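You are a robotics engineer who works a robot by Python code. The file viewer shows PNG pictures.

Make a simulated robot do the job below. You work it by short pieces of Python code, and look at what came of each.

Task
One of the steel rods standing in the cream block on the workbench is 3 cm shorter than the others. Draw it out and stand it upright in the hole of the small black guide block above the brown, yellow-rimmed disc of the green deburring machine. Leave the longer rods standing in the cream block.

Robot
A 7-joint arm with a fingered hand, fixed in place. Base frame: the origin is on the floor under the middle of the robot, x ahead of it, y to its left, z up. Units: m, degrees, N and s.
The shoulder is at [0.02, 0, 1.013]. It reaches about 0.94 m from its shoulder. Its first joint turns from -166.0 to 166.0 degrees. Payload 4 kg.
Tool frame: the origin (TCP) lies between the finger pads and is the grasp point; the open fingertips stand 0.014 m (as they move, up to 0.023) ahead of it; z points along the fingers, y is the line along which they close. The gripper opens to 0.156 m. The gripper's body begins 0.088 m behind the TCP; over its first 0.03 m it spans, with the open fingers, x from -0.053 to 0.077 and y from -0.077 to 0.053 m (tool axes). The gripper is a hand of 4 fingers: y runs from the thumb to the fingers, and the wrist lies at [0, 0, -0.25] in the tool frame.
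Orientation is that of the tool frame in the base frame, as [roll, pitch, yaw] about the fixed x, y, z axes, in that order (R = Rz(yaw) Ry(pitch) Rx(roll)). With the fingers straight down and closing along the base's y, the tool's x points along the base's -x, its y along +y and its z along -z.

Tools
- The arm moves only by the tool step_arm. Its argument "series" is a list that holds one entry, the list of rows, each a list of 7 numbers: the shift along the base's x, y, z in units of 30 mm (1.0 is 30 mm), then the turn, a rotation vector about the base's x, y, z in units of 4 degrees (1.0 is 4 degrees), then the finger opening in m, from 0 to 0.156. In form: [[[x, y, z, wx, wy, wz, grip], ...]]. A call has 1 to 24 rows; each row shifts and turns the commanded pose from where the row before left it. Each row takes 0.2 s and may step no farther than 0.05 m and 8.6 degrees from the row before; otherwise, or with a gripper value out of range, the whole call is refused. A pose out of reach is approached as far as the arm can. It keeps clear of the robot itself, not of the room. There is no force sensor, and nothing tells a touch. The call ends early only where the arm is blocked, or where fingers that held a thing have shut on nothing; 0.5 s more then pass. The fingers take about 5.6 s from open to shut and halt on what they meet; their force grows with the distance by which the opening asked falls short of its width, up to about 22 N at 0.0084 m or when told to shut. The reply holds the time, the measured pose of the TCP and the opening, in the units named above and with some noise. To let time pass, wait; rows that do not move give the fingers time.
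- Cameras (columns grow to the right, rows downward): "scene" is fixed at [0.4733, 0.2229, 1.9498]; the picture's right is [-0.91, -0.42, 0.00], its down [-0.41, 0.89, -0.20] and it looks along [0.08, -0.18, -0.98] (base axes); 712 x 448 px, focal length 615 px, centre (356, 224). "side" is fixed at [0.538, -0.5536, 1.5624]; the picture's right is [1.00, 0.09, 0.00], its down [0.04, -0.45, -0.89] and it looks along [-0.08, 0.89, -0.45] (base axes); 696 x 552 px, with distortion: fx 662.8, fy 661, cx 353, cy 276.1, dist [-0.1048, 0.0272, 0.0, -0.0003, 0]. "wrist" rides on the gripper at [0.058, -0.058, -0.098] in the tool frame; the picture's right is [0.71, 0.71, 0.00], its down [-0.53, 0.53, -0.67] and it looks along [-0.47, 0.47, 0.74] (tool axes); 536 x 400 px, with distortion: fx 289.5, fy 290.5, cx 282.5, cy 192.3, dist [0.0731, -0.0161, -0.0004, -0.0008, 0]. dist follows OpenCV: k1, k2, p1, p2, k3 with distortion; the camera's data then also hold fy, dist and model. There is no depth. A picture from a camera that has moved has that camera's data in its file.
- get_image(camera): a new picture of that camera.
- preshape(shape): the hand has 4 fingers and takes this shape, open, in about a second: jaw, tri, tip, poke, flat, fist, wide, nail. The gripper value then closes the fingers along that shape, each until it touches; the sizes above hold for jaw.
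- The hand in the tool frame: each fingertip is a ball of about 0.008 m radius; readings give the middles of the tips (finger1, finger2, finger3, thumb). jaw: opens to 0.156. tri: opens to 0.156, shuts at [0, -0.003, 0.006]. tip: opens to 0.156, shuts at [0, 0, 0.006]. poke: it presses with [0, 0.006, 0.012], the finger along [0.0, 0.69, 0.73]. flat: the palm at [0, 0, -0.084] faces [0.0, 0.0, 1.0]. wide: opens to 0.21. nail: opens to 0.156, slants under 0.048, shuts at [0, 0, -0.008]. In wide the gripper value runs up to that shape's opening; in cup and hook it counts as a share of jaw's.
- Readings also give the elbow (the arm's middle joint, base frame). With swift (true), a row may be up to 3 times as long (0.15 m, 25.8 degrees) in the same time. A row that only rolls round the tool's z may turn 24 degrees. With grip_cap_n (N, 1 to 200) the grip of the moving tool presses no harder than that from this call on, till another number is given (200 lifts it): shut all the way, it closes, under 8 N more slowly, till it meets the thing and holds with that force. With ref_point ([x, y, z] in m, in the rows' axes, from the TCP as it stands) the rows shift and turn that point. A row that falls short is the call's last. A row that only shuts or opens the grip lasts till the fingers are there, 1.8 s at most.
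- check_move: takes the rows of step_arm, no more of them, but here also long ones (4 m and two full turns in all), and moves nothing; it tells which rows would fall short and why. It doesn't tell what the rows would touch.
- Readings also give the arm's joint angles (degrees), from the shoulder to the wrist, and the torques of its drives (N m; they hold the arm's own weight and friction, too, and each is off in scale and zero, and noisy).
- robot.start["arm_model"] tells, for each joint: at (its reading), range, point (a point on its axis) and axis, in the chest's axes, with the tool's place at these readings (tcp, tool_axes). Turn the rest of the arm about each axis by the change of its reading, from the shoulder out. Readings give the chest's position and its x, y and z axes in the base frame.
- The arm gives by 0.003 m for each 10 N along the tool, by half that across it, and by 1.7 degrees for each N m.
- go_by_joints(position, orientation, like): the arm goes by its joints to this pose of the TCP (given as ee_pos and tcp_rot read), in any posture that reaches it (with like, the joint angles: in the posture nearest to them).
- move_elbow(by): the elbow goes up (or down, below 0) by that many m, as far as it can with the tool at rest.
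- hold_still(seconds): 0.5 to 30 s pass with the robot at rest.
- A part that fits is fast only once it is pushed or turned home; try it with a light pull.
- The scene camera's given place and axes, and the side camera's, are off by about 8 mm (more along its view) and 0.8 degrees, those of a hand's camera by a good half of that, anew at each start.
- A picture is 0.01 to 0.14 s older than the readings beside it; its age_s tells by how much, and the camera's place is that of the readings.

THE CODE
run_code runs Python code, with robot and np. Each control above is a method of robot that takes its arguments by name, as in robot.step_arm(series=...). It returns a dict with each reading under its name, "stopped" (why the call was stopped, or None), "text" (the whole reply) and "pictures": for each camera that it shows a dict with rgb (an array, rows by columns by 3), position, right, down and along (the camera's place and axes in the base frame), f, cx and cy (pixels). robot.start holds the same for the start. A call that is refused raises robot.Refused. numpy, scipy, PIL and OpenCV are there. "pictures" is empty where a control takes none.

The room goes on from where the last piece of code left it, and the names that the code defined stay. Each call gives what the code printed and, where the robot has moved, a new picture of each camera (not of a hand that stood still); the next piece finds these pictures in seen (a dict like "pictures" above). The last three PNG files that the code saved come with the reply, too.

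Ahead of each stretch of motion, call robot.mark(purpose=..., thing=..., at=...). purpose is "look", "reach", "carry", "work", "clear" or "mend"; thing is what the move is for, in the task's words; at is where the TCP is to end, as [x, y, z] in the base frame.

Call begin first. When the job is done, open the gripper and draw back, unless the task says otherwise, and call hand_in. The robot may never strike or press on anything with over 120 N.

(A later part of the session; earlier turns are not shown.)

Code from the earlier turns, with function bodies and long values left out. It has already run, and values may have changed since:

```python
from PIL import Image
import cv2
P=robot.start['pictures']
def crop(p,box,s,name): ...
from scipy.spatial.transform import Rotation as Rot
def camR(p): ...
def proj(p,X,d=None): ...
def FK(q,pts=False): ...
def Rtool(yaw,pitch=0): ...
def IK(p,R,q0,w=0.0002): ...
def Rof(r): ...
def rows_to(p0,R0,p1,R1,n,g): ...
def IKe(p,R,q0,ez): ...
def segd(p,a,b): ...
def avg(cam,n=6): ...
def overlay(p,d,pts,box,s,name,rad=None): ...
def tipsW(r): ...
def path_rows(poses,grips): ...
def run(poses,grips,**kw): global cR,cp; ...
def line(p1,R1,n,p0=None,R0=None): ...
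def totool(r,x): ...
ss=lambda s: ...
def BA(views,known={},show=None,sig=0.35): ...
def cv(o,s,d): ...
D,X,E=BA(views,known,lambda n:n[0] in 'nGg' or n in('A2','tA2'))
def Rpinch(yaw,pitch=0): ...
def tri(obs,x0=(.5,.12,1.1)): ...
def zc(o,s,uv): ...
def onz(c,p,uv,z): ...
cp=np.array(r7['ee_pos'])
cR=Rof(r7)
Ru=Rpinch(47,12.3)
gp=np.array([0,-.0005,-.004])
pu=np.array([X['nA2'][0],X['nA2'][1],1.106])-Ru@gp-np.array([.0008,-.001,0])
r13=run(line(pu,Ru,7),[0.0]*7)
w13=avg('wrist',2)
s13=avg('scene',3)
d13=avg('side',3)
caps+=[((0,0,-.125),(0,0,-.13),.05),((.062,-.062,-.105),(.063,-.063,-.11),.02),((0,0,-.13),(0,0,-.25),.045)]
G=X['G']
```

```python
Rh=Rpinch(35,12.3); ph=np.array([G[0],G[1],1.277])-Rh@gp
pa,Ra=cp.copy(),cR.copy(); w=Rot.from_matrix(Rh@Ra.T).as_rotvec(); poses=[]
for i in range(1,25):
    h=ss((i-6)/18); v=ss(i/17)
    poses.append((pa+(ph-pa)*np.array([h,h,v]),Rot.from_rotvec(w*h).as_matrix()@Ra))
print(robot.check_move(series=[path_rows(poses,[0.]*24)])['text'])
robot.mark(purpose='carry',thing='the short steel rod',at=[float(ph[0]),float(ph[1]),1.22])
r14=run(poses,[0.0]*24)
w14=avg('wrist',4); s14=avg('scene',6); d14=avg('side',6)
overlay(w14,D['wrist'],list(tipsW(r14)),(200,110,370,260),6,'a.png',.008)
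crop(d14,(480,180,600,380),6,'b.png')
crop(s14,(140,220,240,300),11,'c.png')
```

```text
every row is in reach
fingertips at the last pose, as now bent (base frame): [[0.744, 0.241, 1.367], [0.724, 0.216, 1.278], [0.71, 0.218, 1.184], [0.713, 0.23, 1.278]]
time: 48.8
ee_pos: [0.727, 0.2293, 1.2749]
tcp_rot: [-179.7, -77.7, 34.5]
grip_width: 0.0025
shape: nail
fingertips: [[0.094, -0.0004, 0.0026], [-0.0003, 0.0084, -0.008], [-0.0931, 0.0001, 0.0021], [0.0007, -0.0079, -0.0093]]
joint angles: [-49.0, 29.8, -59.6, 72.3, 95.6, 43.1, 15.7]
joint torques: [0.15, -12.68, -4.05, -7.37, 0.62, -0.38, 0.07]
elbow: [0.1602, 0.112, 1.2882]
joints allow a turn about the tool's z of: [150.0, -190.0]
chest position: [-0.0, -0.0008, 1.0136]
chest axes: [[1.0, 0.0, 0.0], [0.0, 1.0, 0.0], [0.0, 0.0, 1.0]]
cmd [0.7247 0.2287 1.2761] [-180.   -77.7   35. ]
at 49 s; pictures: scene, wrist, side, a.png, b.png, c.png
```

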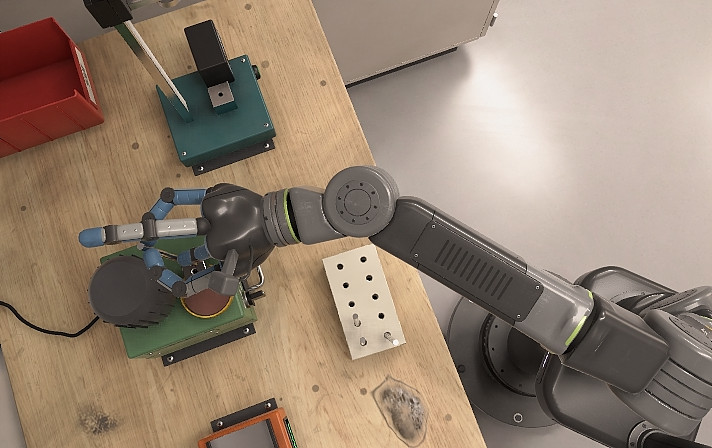

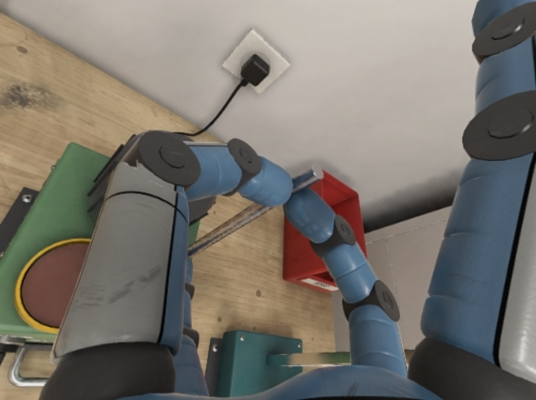

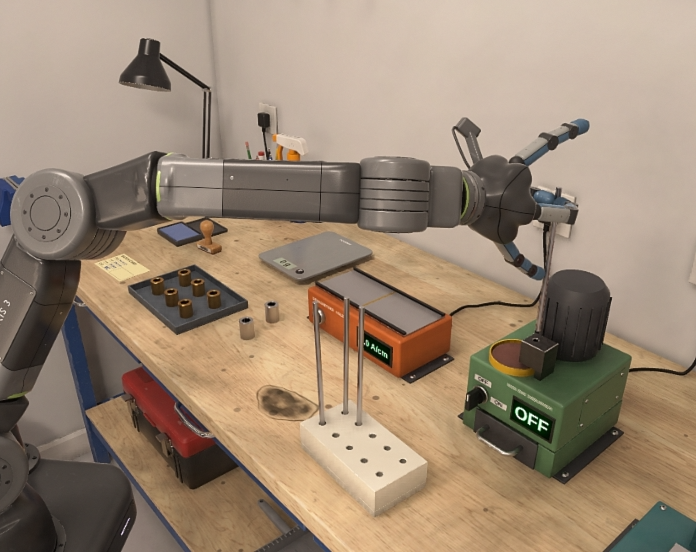

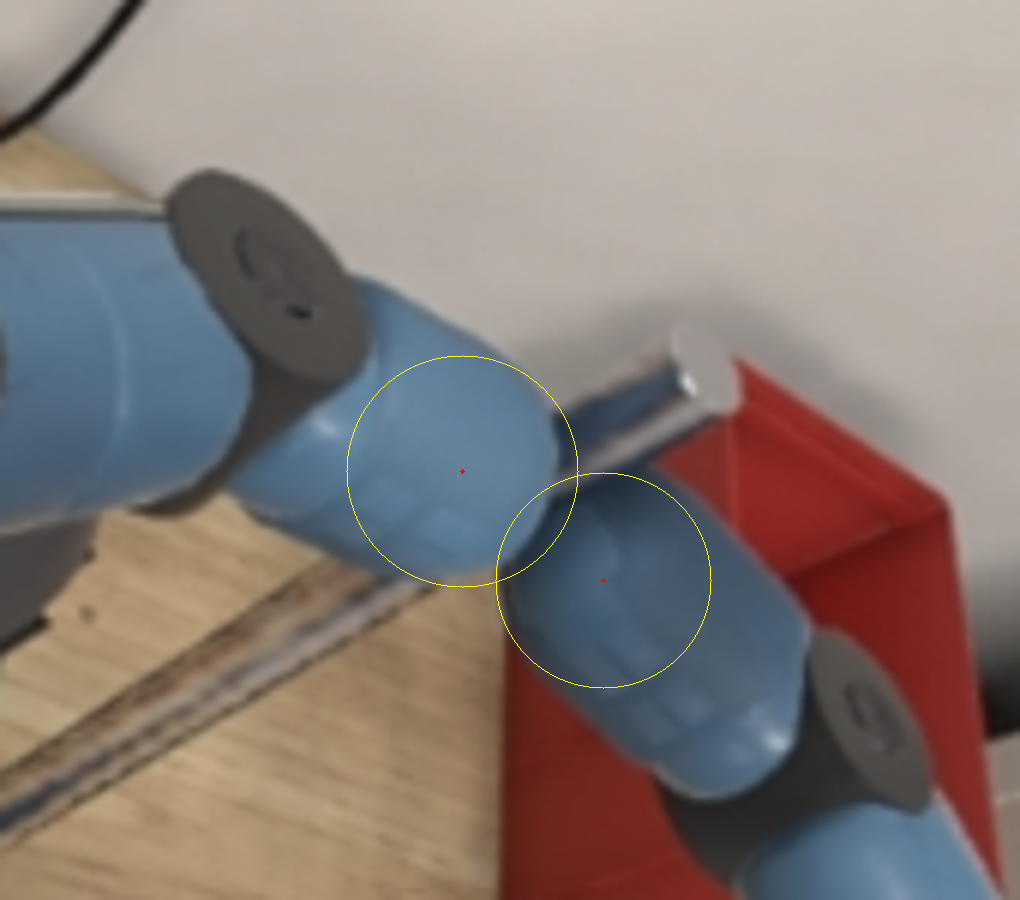

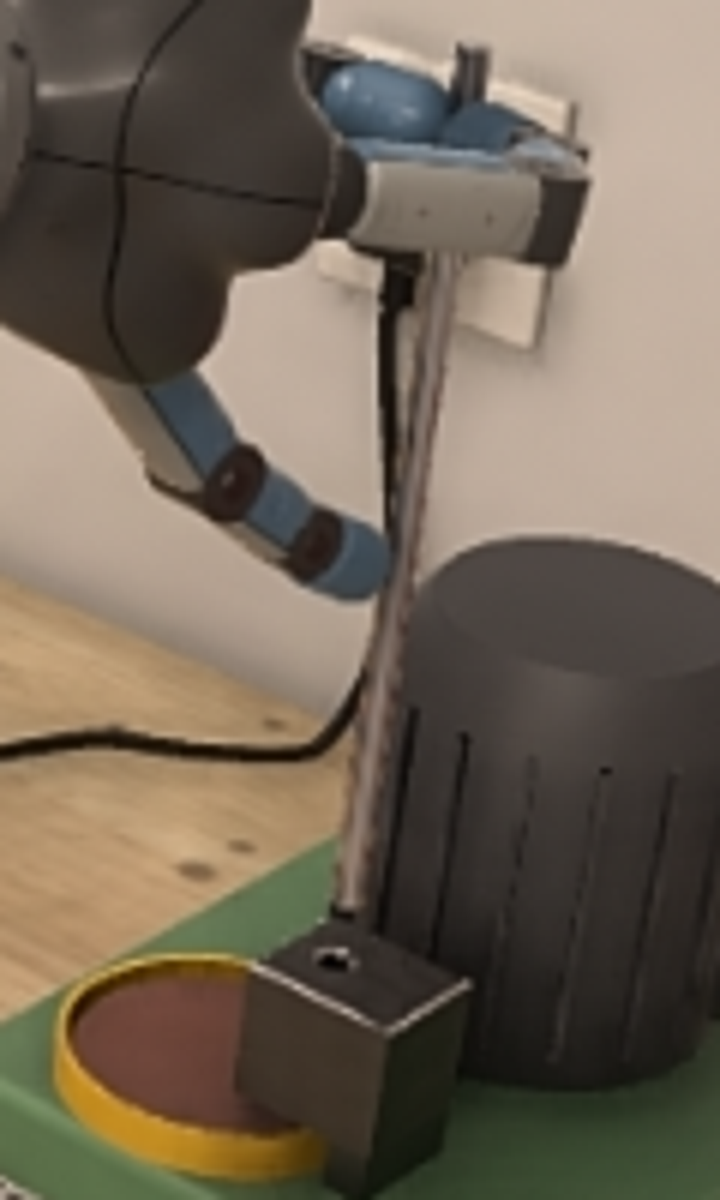

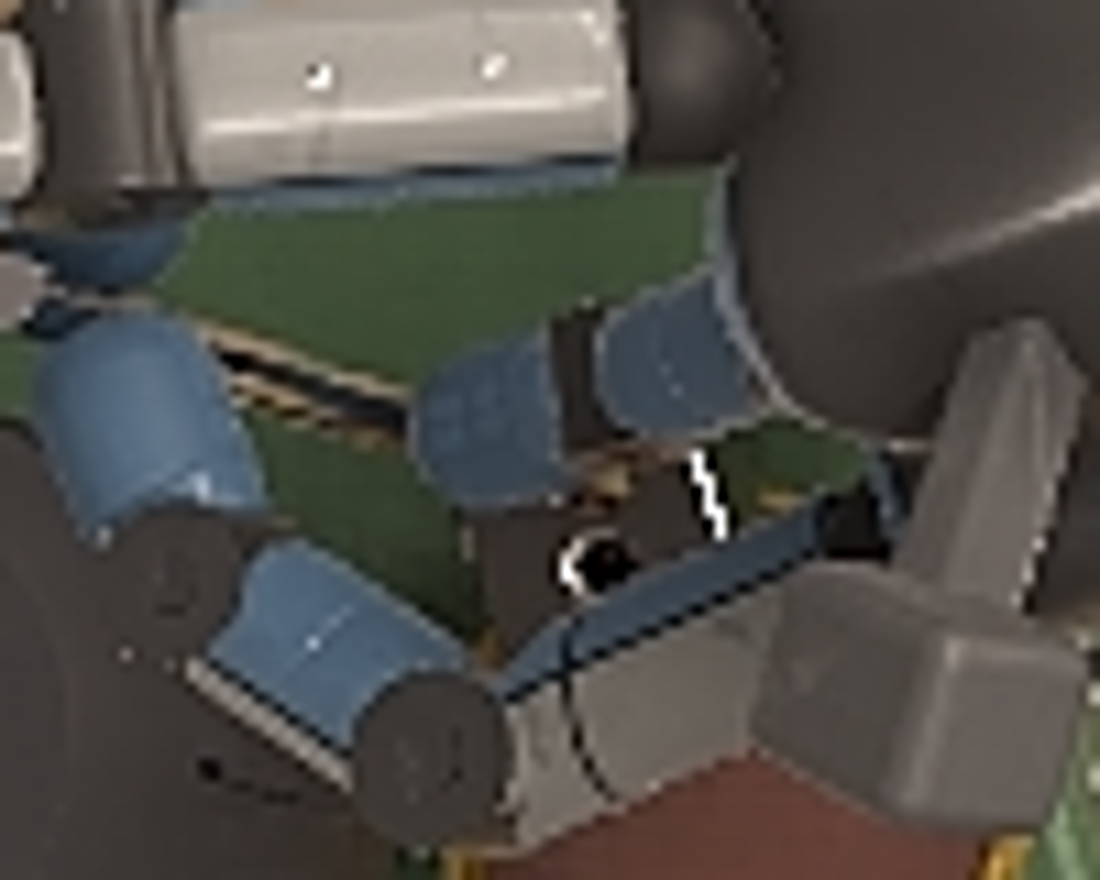

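```python
def cropg(p,box,s,name,g=0.6):
    a=(255*(p.get('rgbf',p['rgb'])/255.)**g).astype(np.uint8); crop({'rgb':a},box,s,name)
cropg(d14,(515,310,565,360),20,'a.png')
cropg(s14,(130,230,215,290),14,'b.png')
cropg(d14,(535,175,585,225),20,'c.png',1)
```

```text
at 49 s; pictures: a.png, b.png, c.png
```

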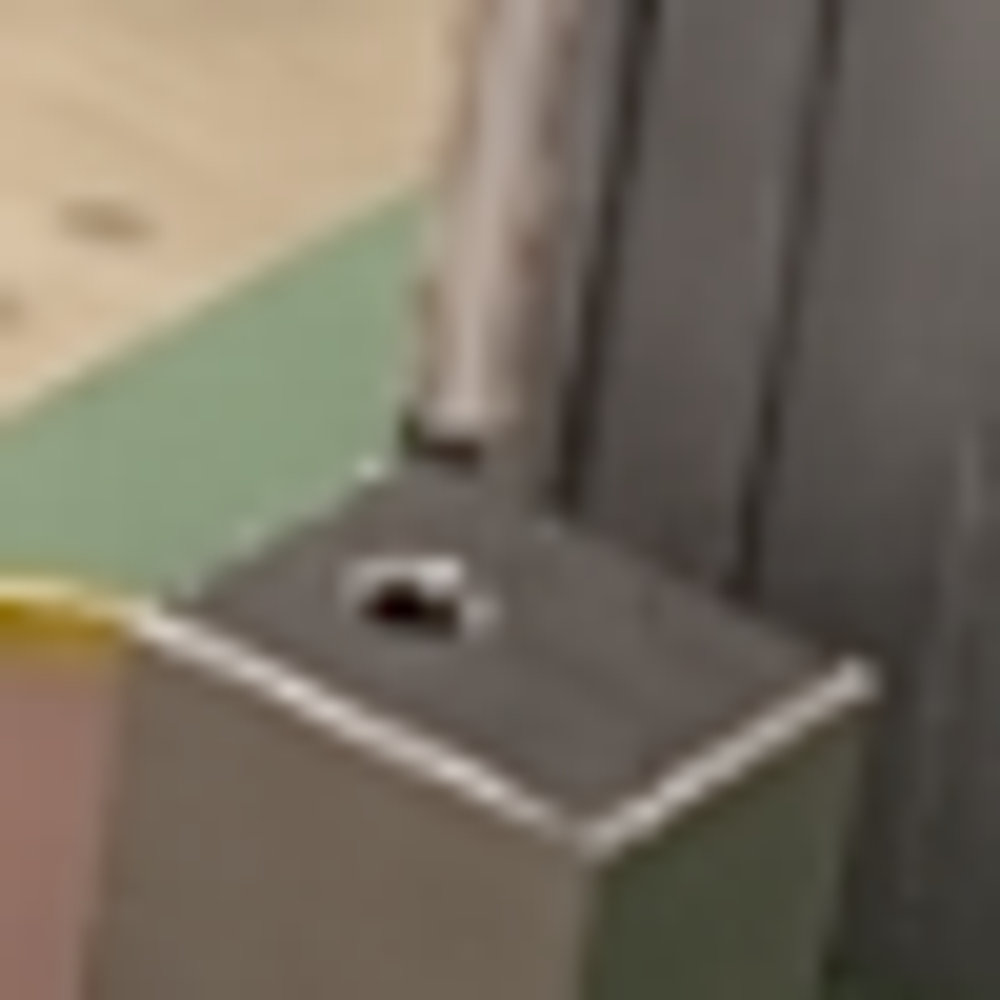

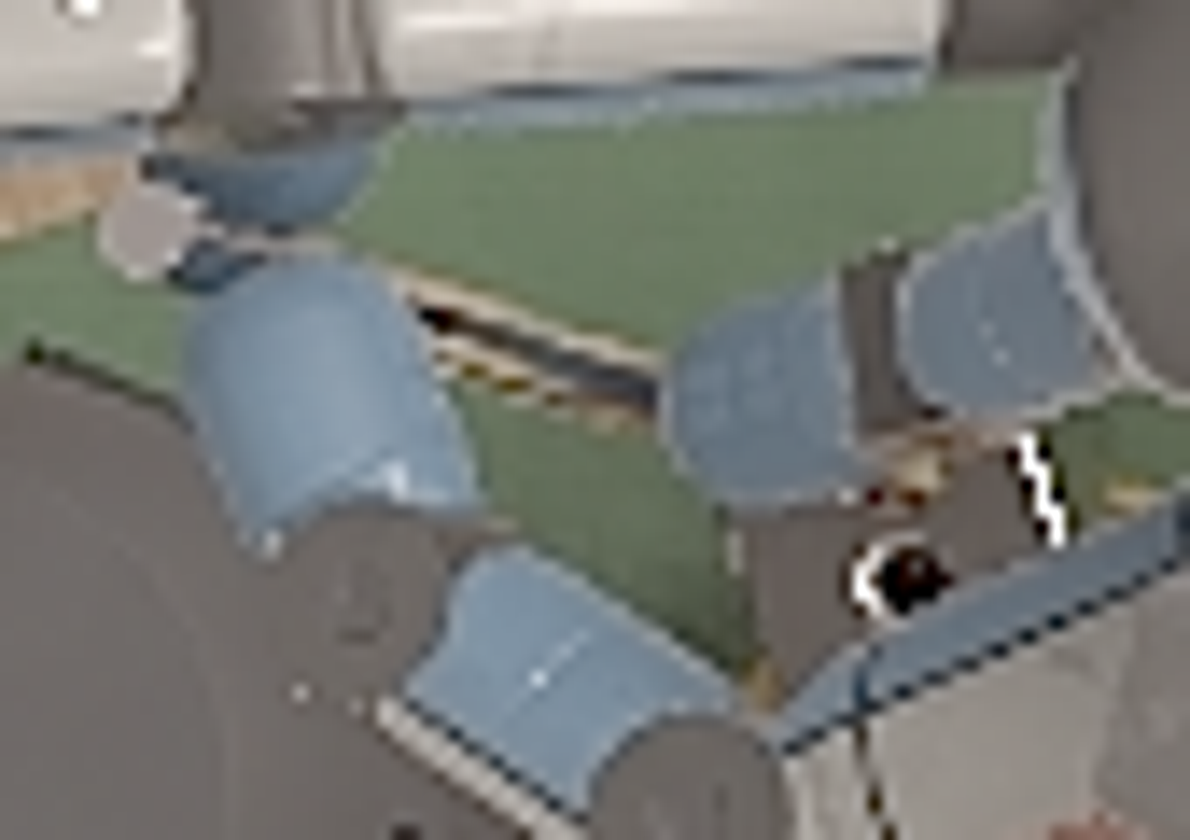

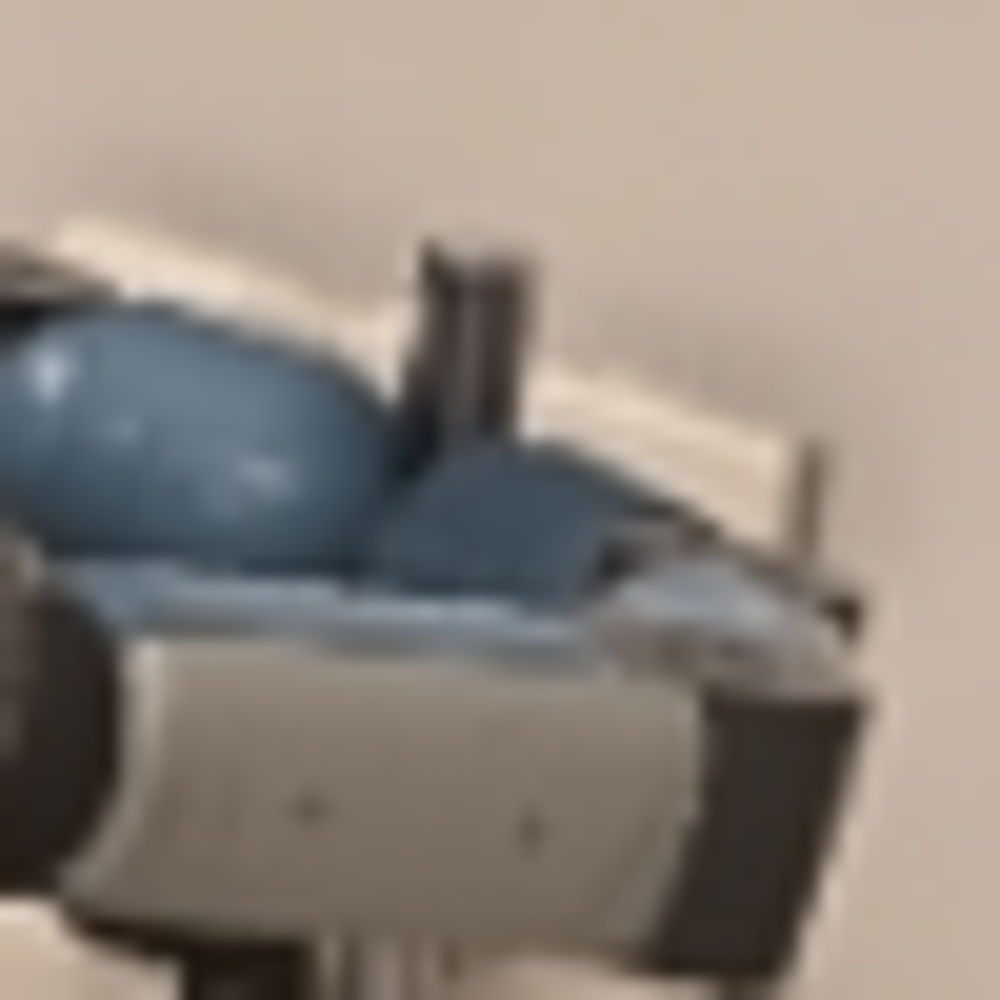

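```python
Gh=tri([('side',d14,zc((515,310),20,(418,597))),('scene',s14,zc((130,230),14,(903,579)))],G)
e1=tri([('side',d14,zc((515,310),20,(462,438))),('scene',s14,zc((130,230),14,(917,472)))],G)
t1=tri([('side',d14,zc((535,175),20,(479,246))),('scene',s14,zc((130,230),14,(147,229)))],G)
t1w=tri([('side',d14,zc((535,175),20,(479,246))),('scene',s14,zc((130,230),14,(147,229))),('wrist',w14,zc((200,110),6,(704,369)))],G)
print('end-hole',e1-Gh,'rod',t1-e1,np.linalg.norm(t1-e1))
print(totool(r14,t1),totool(r14,e1))
L=[e1+(t1-e1)*s for s in np.linspace(0,1,21)]
overlay(w14,D['wrist'],L,(150,130,350,300),5,'a.png')
overlay(d14,D['side'],L,(500,180,590,360),7,'b.png')
overlay(s14,D['scene'],L,(130,230,215,290),14,'c.png')
# disc height from its edge
print('disc centre'); dc=tri([('scene',P['scene'],zc((150,220),8,(456,571))),('side',P['side'],zc((480,320),12,(395,412)))],G)
```

```text
tri [0.7211 0.2268 1.0771] res [ 0.03 -0.01  0.03  0.02]
tri [0.7197 0.2168 1.0958] res [-0.19  0.04 -0.17 -0.1 ]
tri [0.7226 0.2277 1.2951] res [ 0.26 -0.07  0.2   0.13]
tri [0.7228 0.2284 1.2949] res [ 0.22 -0.08 -0.15  0.7   0.12  0.24]
end-hole [-0.00140502 -0.01004428  0.01873411] rod [0.00296673 0.01088702 0.19930595] 0.19962512600672175
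[ 0.01879471 -0.00119219 -0.00871562] [-0.17777079  0.00627787  0.02529019]
disc centre
tri [0.6987 0.2454 1.0406] res [ 1.5   0.84  1.63 -0.27]
at 49 s; pictures: a.png, b.png, c.png
```

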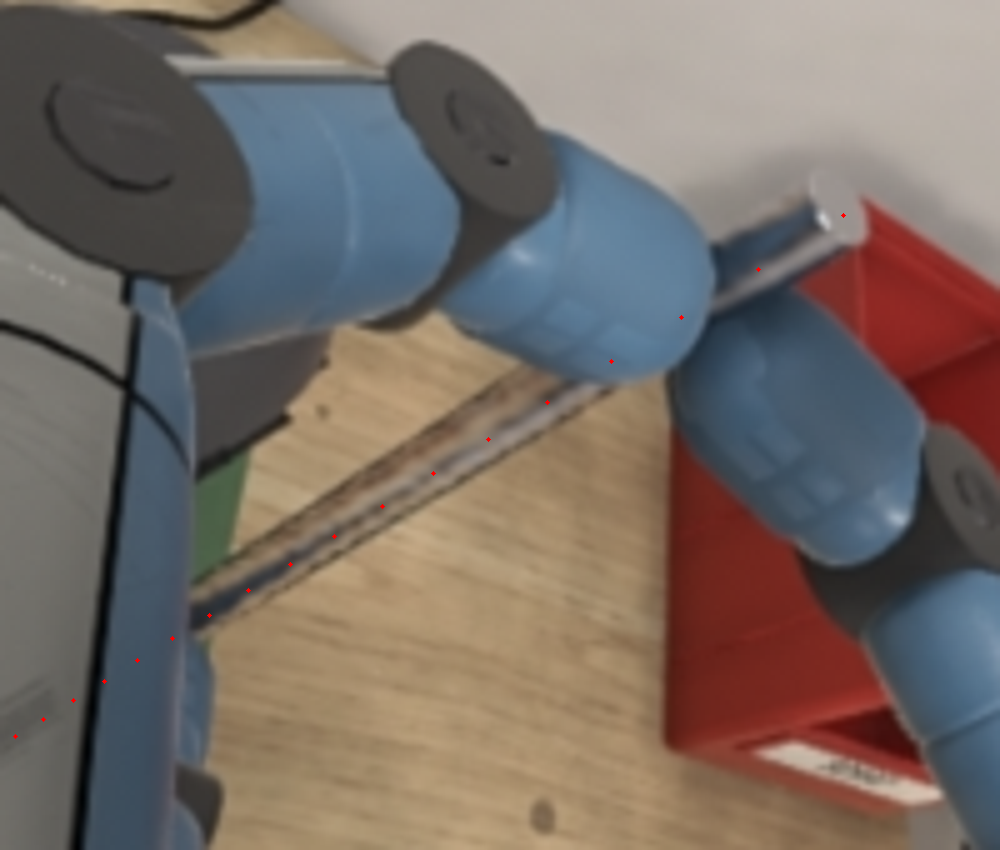

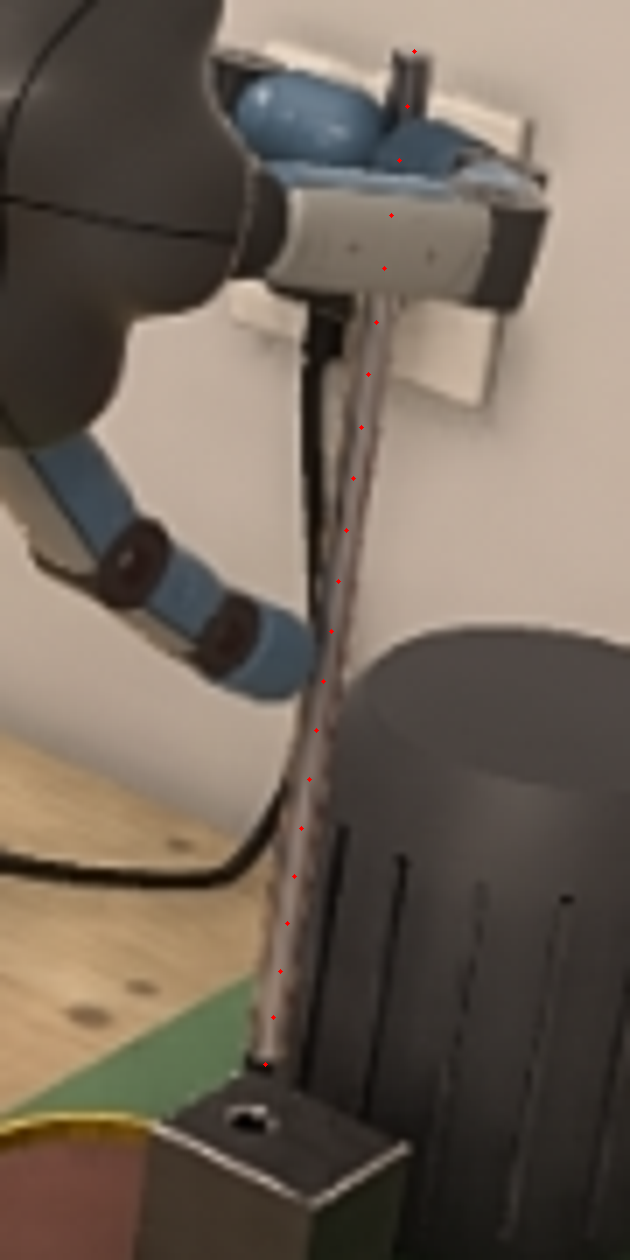

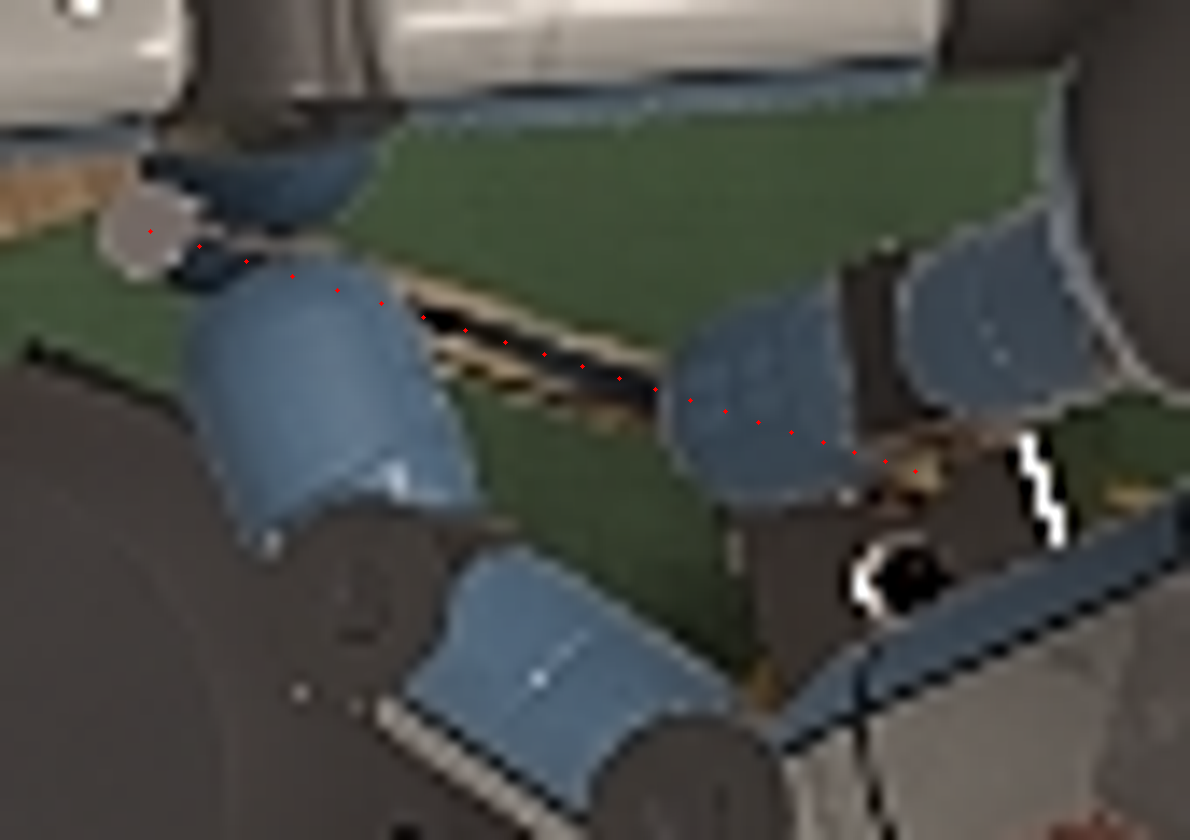

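```python
def correct(r,e,t,target):
    a=(t-e)/np.linalg.norm(t-e); dR=Rot.from_rotvec(np.cross(a,[0,0,1])).as_matrix()
    p=np.array(r['ee_pos']); pn=target+dR@(p-e)
    return cp+(pn-p),dR@cR
pn,Rn=correct(r14,e1+[0,.0003,0],t1,Gh+[0,0,.0045]); print(pn-cp)
r15=run(line(pn,Rn,6),[0.0]*6)
w15=avg('wrist',4); s15=avg('scene',6); d15=avg('side',6)
def toworld(r,x): return np.array(r['ee_pos'])+Rof(r)@x
e2=toworld(r15,totool(r14,e1)); t2=toworld(r15,totool(r14,t1)); print(e2-Gh,t2-e2)
L=[e2+(t2-e2)*s for s in np.linspace(0,1,21)]
overlay(w15,D['wrist'],L,(150,130,350,300),5,'a.png')
cropg(d15,(515,310,565,360),20,'b.png')
overlay(s15,D['scene'],L,(130,230,215,290),14,'c.png')
```

```text
[-0.00126094  0.00023059 -0.01374988]
time: 50.3
ee_pos: [0.7234, 0.2289, 1.2622]
tcp_rot: [-170.5, -79.9, 25.5]
grip_width: 0.0023
shape: nail
fingertips: [[0.094, -0.0004, 0.0026], [-0.0003, 0.0084, -0.008], [-0.0931, 0.0001, 0.0021], [0.0007, -0.0079, -0.0093]]
joint angles: [-50.2, 29.2, -59.2, 76.9, 102.8, 42.2, 8.9]
joint torques: [0.25, -12.37, -3.9, -7.09, 0.7, -0.09, 0.01]
elbow: [0.158, 0.112, 1.29]
joints allow a turn about the tool's z of: [160.0, -180.0]
chest position: [-0.0, -0.0008, 1.0136]
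chest axes: [[1.0, 0.0, 0.0], [0.0, 1.0, 0.0], [0.0, 0.0, 1.0]]
cmd [0.7234 0.2289 1.2624] [-168.47  -79.94   23.69]
[-0.00184993 -0.00217451  0.00554693] [-0.00054115  0.00168634  0.19961727]
at 50 s; pictures: scene, wrist, side, a.png, b.png, c.png
```

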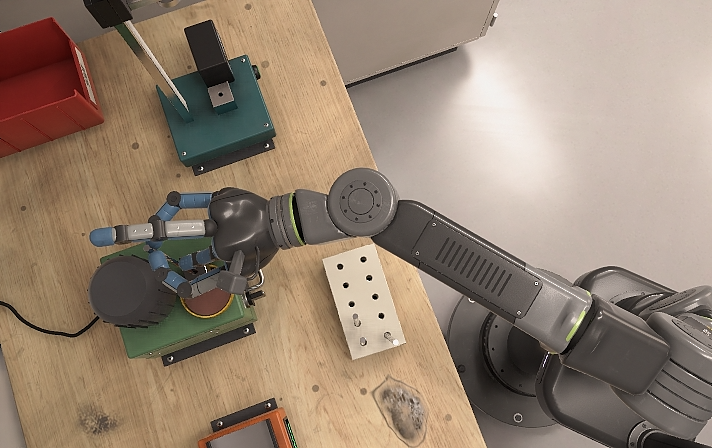

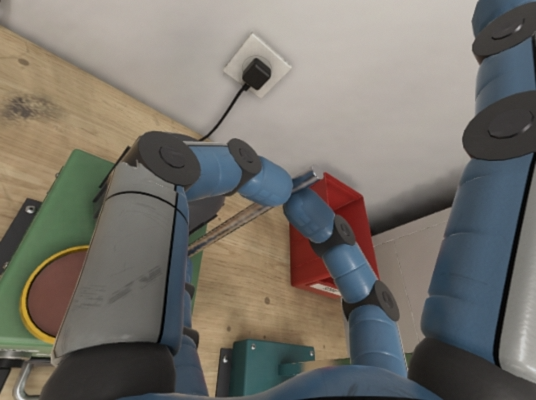

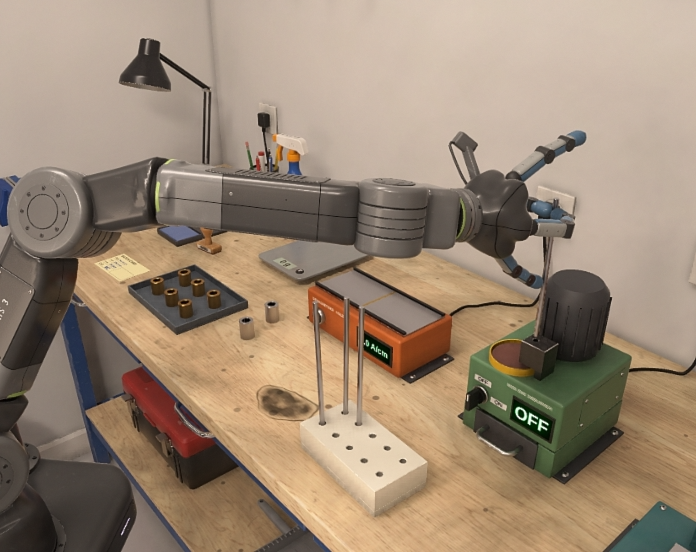

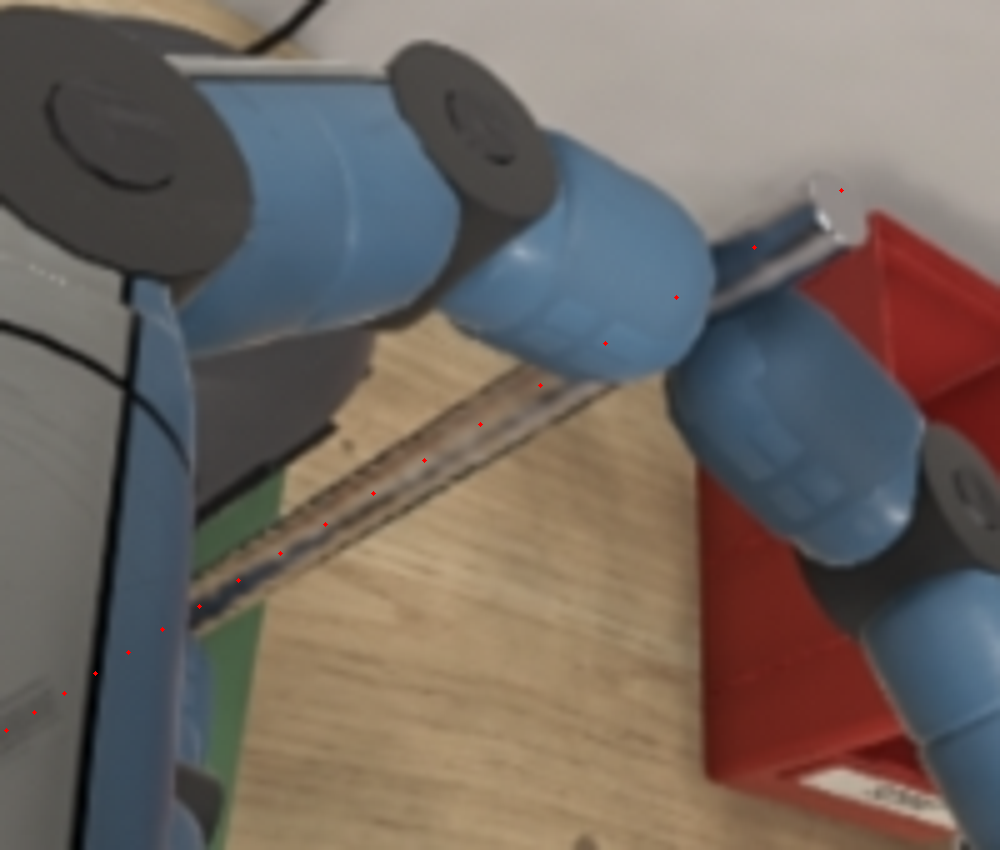

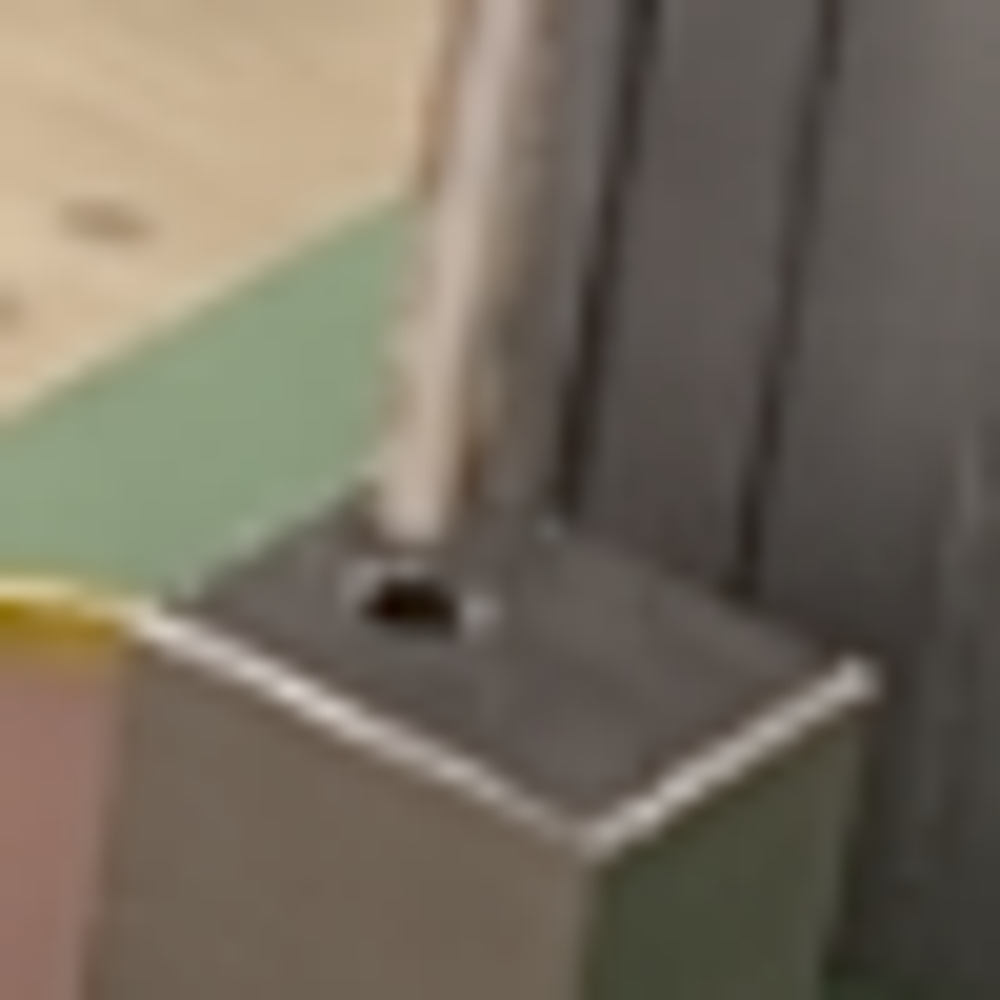

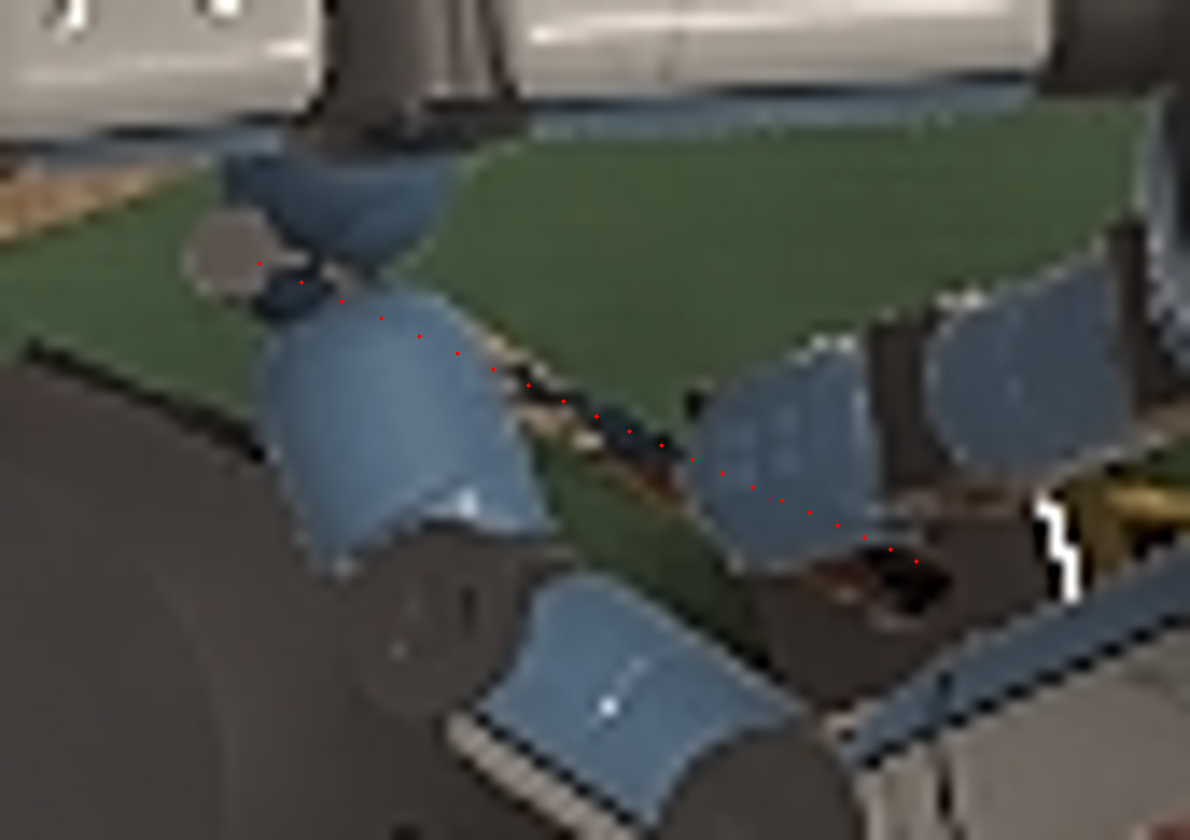

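```python
def xfer(wa,wb,x): return np.array(wb['position'])+camR(wb)@(camR(wa).T@(x-np.array(wa['position'])))
e2=xfer(w14,w15,e1); t2=xfer(w14,w15,t1); print('by camera pose',e2-Gh,t2-e2)
cropg(d15,(535,180,585,230),20,'a.png',1)
V=[Gh+[0,0,h] for h in np.arange(0.004,.205,.01)]
def ov2(p,c,box,s,name,g=.7):
    a=(255*(p['rgbf']/255.)**g).astype(np.uint8); im=Image.fromarray(a).crop(box); im=np.array(im.resize((im.width*s,im.height*s),Image.BICUBIC))
    for x in V:
        d=x-p['position']; n=np.cross(d,[0,0,1]); n/=np.linalg.norm(n)
        for k,col in ((-1,(0,255,255)),(0,(255,0,0)),(1,(0,255,255))):
            u,v=proj(p,x+k*.0035*n,D[c])[0]; cv2.circle(im,(int(round((u-box[0])*s)),int(round((v-box[1])*s))),2,col,-1)
    Image.fromarray(im).save(name)
ov2(d15,'side',(510,260,570,350),13,'b.png'); ov2(s15,'scene',(138,235,208,285),18,'c.png')
```

```text
by camera pose [-0.00024536 -0.00364281  0.00308697] [0.00035925 0.0013465  0.19962026]
at 50 s; pictures: a.png, b.png, c.png
```

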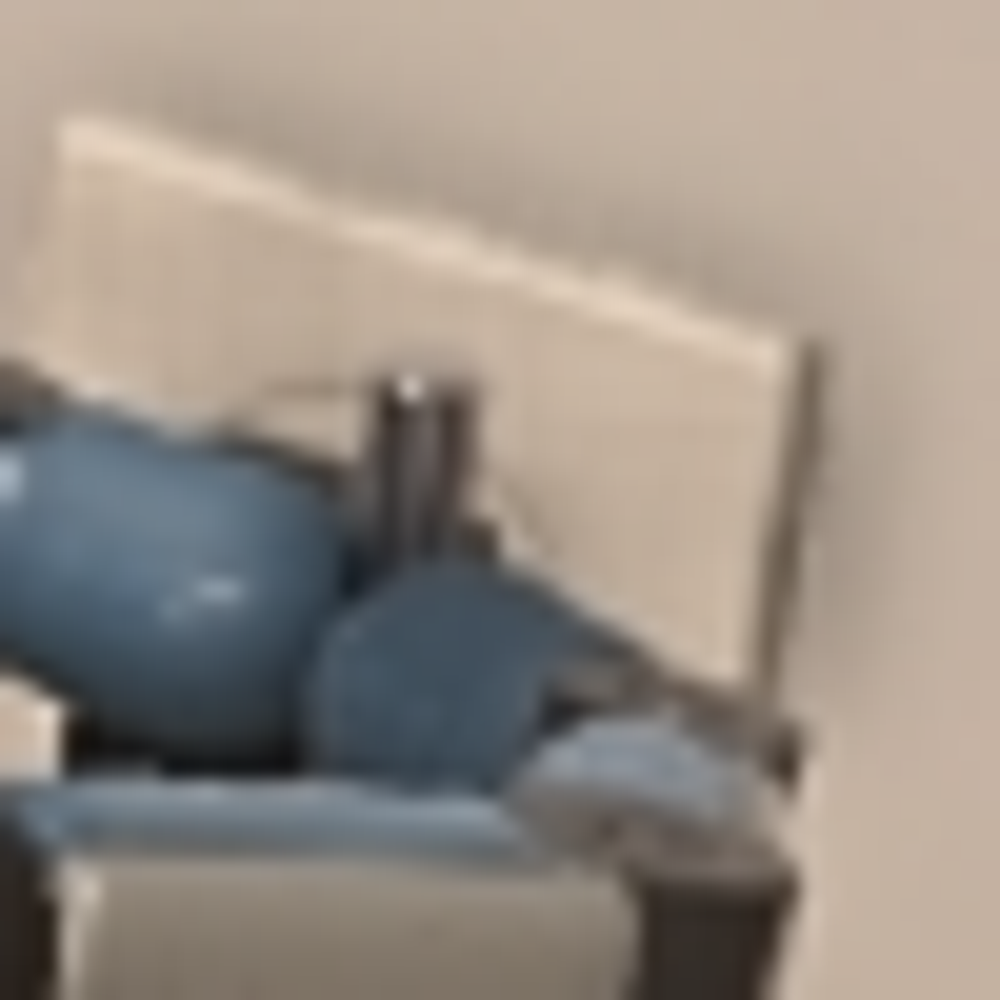

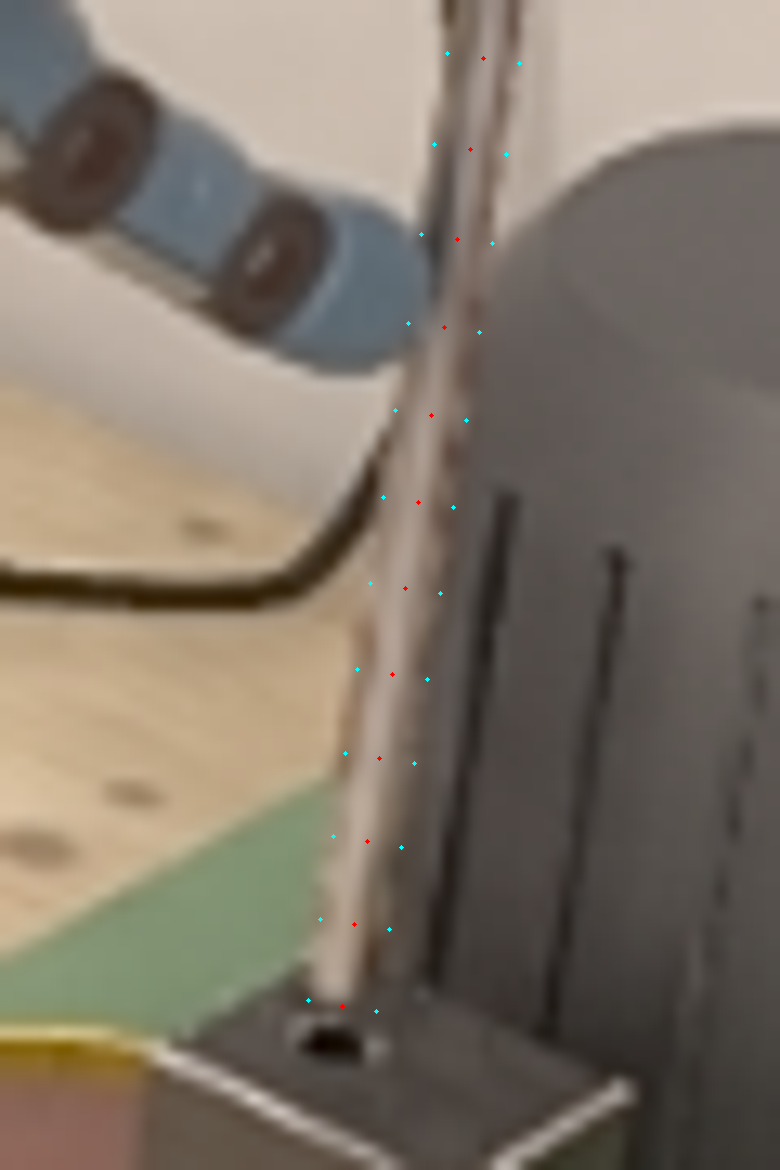

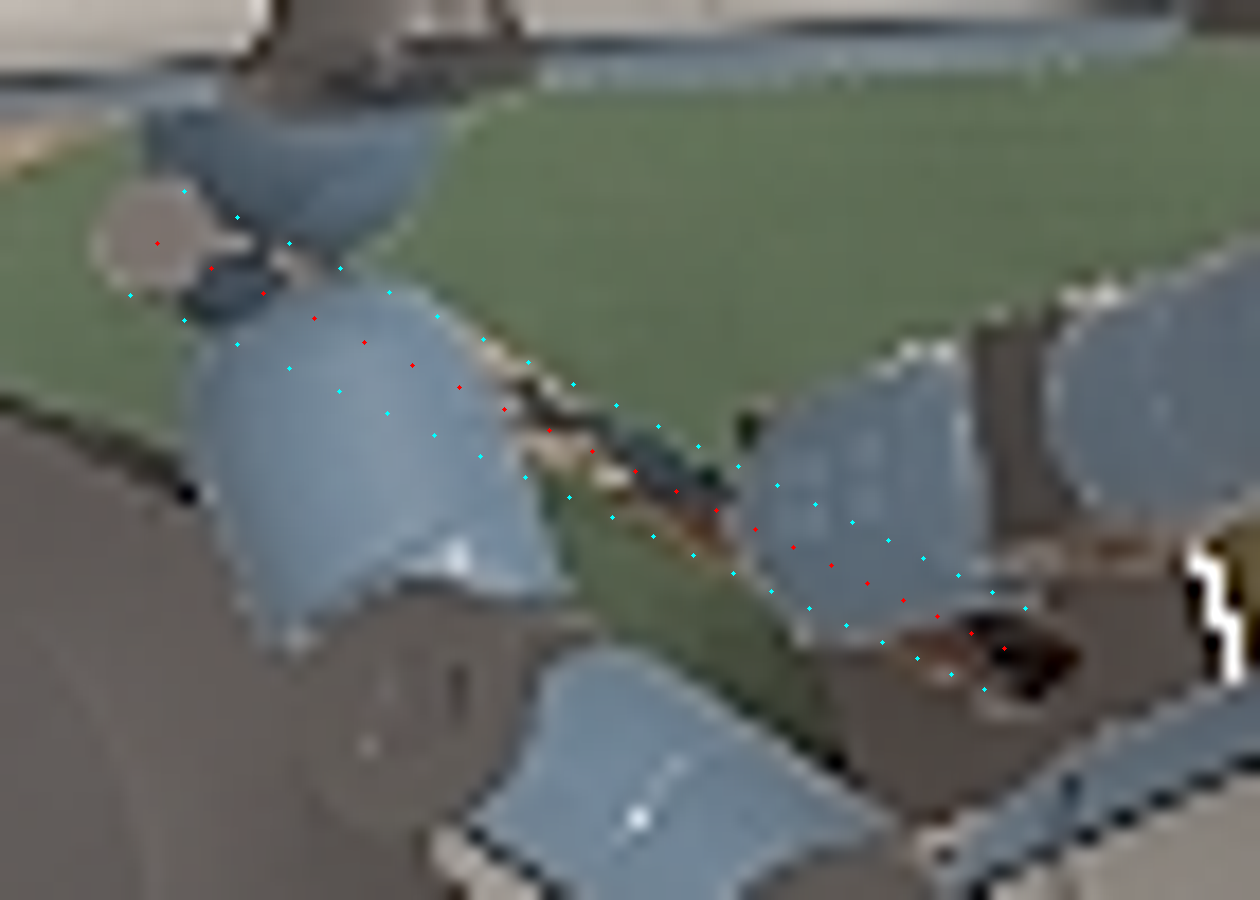

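```python
r16=run(line(cp+[0,0,-.009],cR,5),[0.0]*5)
w16=avg('wrist',4); s16=avg('scene',6); d16=avg('side',6)
crop(w16,(150,130,350,300),5,'a.png')
V=[Gh+[0,0,h] for h in np.arange(-0.005,.196,.01)]
ov2(d16,'side',(510,260,570,350),13,'b.png'); ov2(s16,'scene',(138,235,208,285),18,'c.png')
```

```text
time: 51.8
ee_pos: [0.7229, 0.2287, 1.2528]
tcp_rot: [-167.7, -79.8, 22.8]
grip_width: 0.0012
shape: nail
fingertips: [[0.094, -0.0004, 0.0026], [0.0003, 0.0092, -0.0073], [-0.0931, 0.0001, 0.0021], [0.0, -0.0096, -0.0079]]
joint angles: [-49.9, 29.2, -58.6, 78.0, 104.2, 42.1, 7.4]
joint torques: [0.43, -12.53, -3.9, -7.55, 0.72, -0.06, 0.01]
elbow: [0.1597, 0.1146, 1.2898]
joints allow a turn about the tool's z of: [160.0, -180.0]
chest position: [-0.0, -0.0008, 1.0136]
chest axes: [[1.0, 0.0, 0.0], [0.0, 1.0, 0.0], [0.0, 0.0, 1.0]]
cmd [0.7234 0.2289 1.2534] [-168.47  -79.94   23.69]
at 52 s; pictures: scene, wrist, side, a.png, b.png, c.png
```

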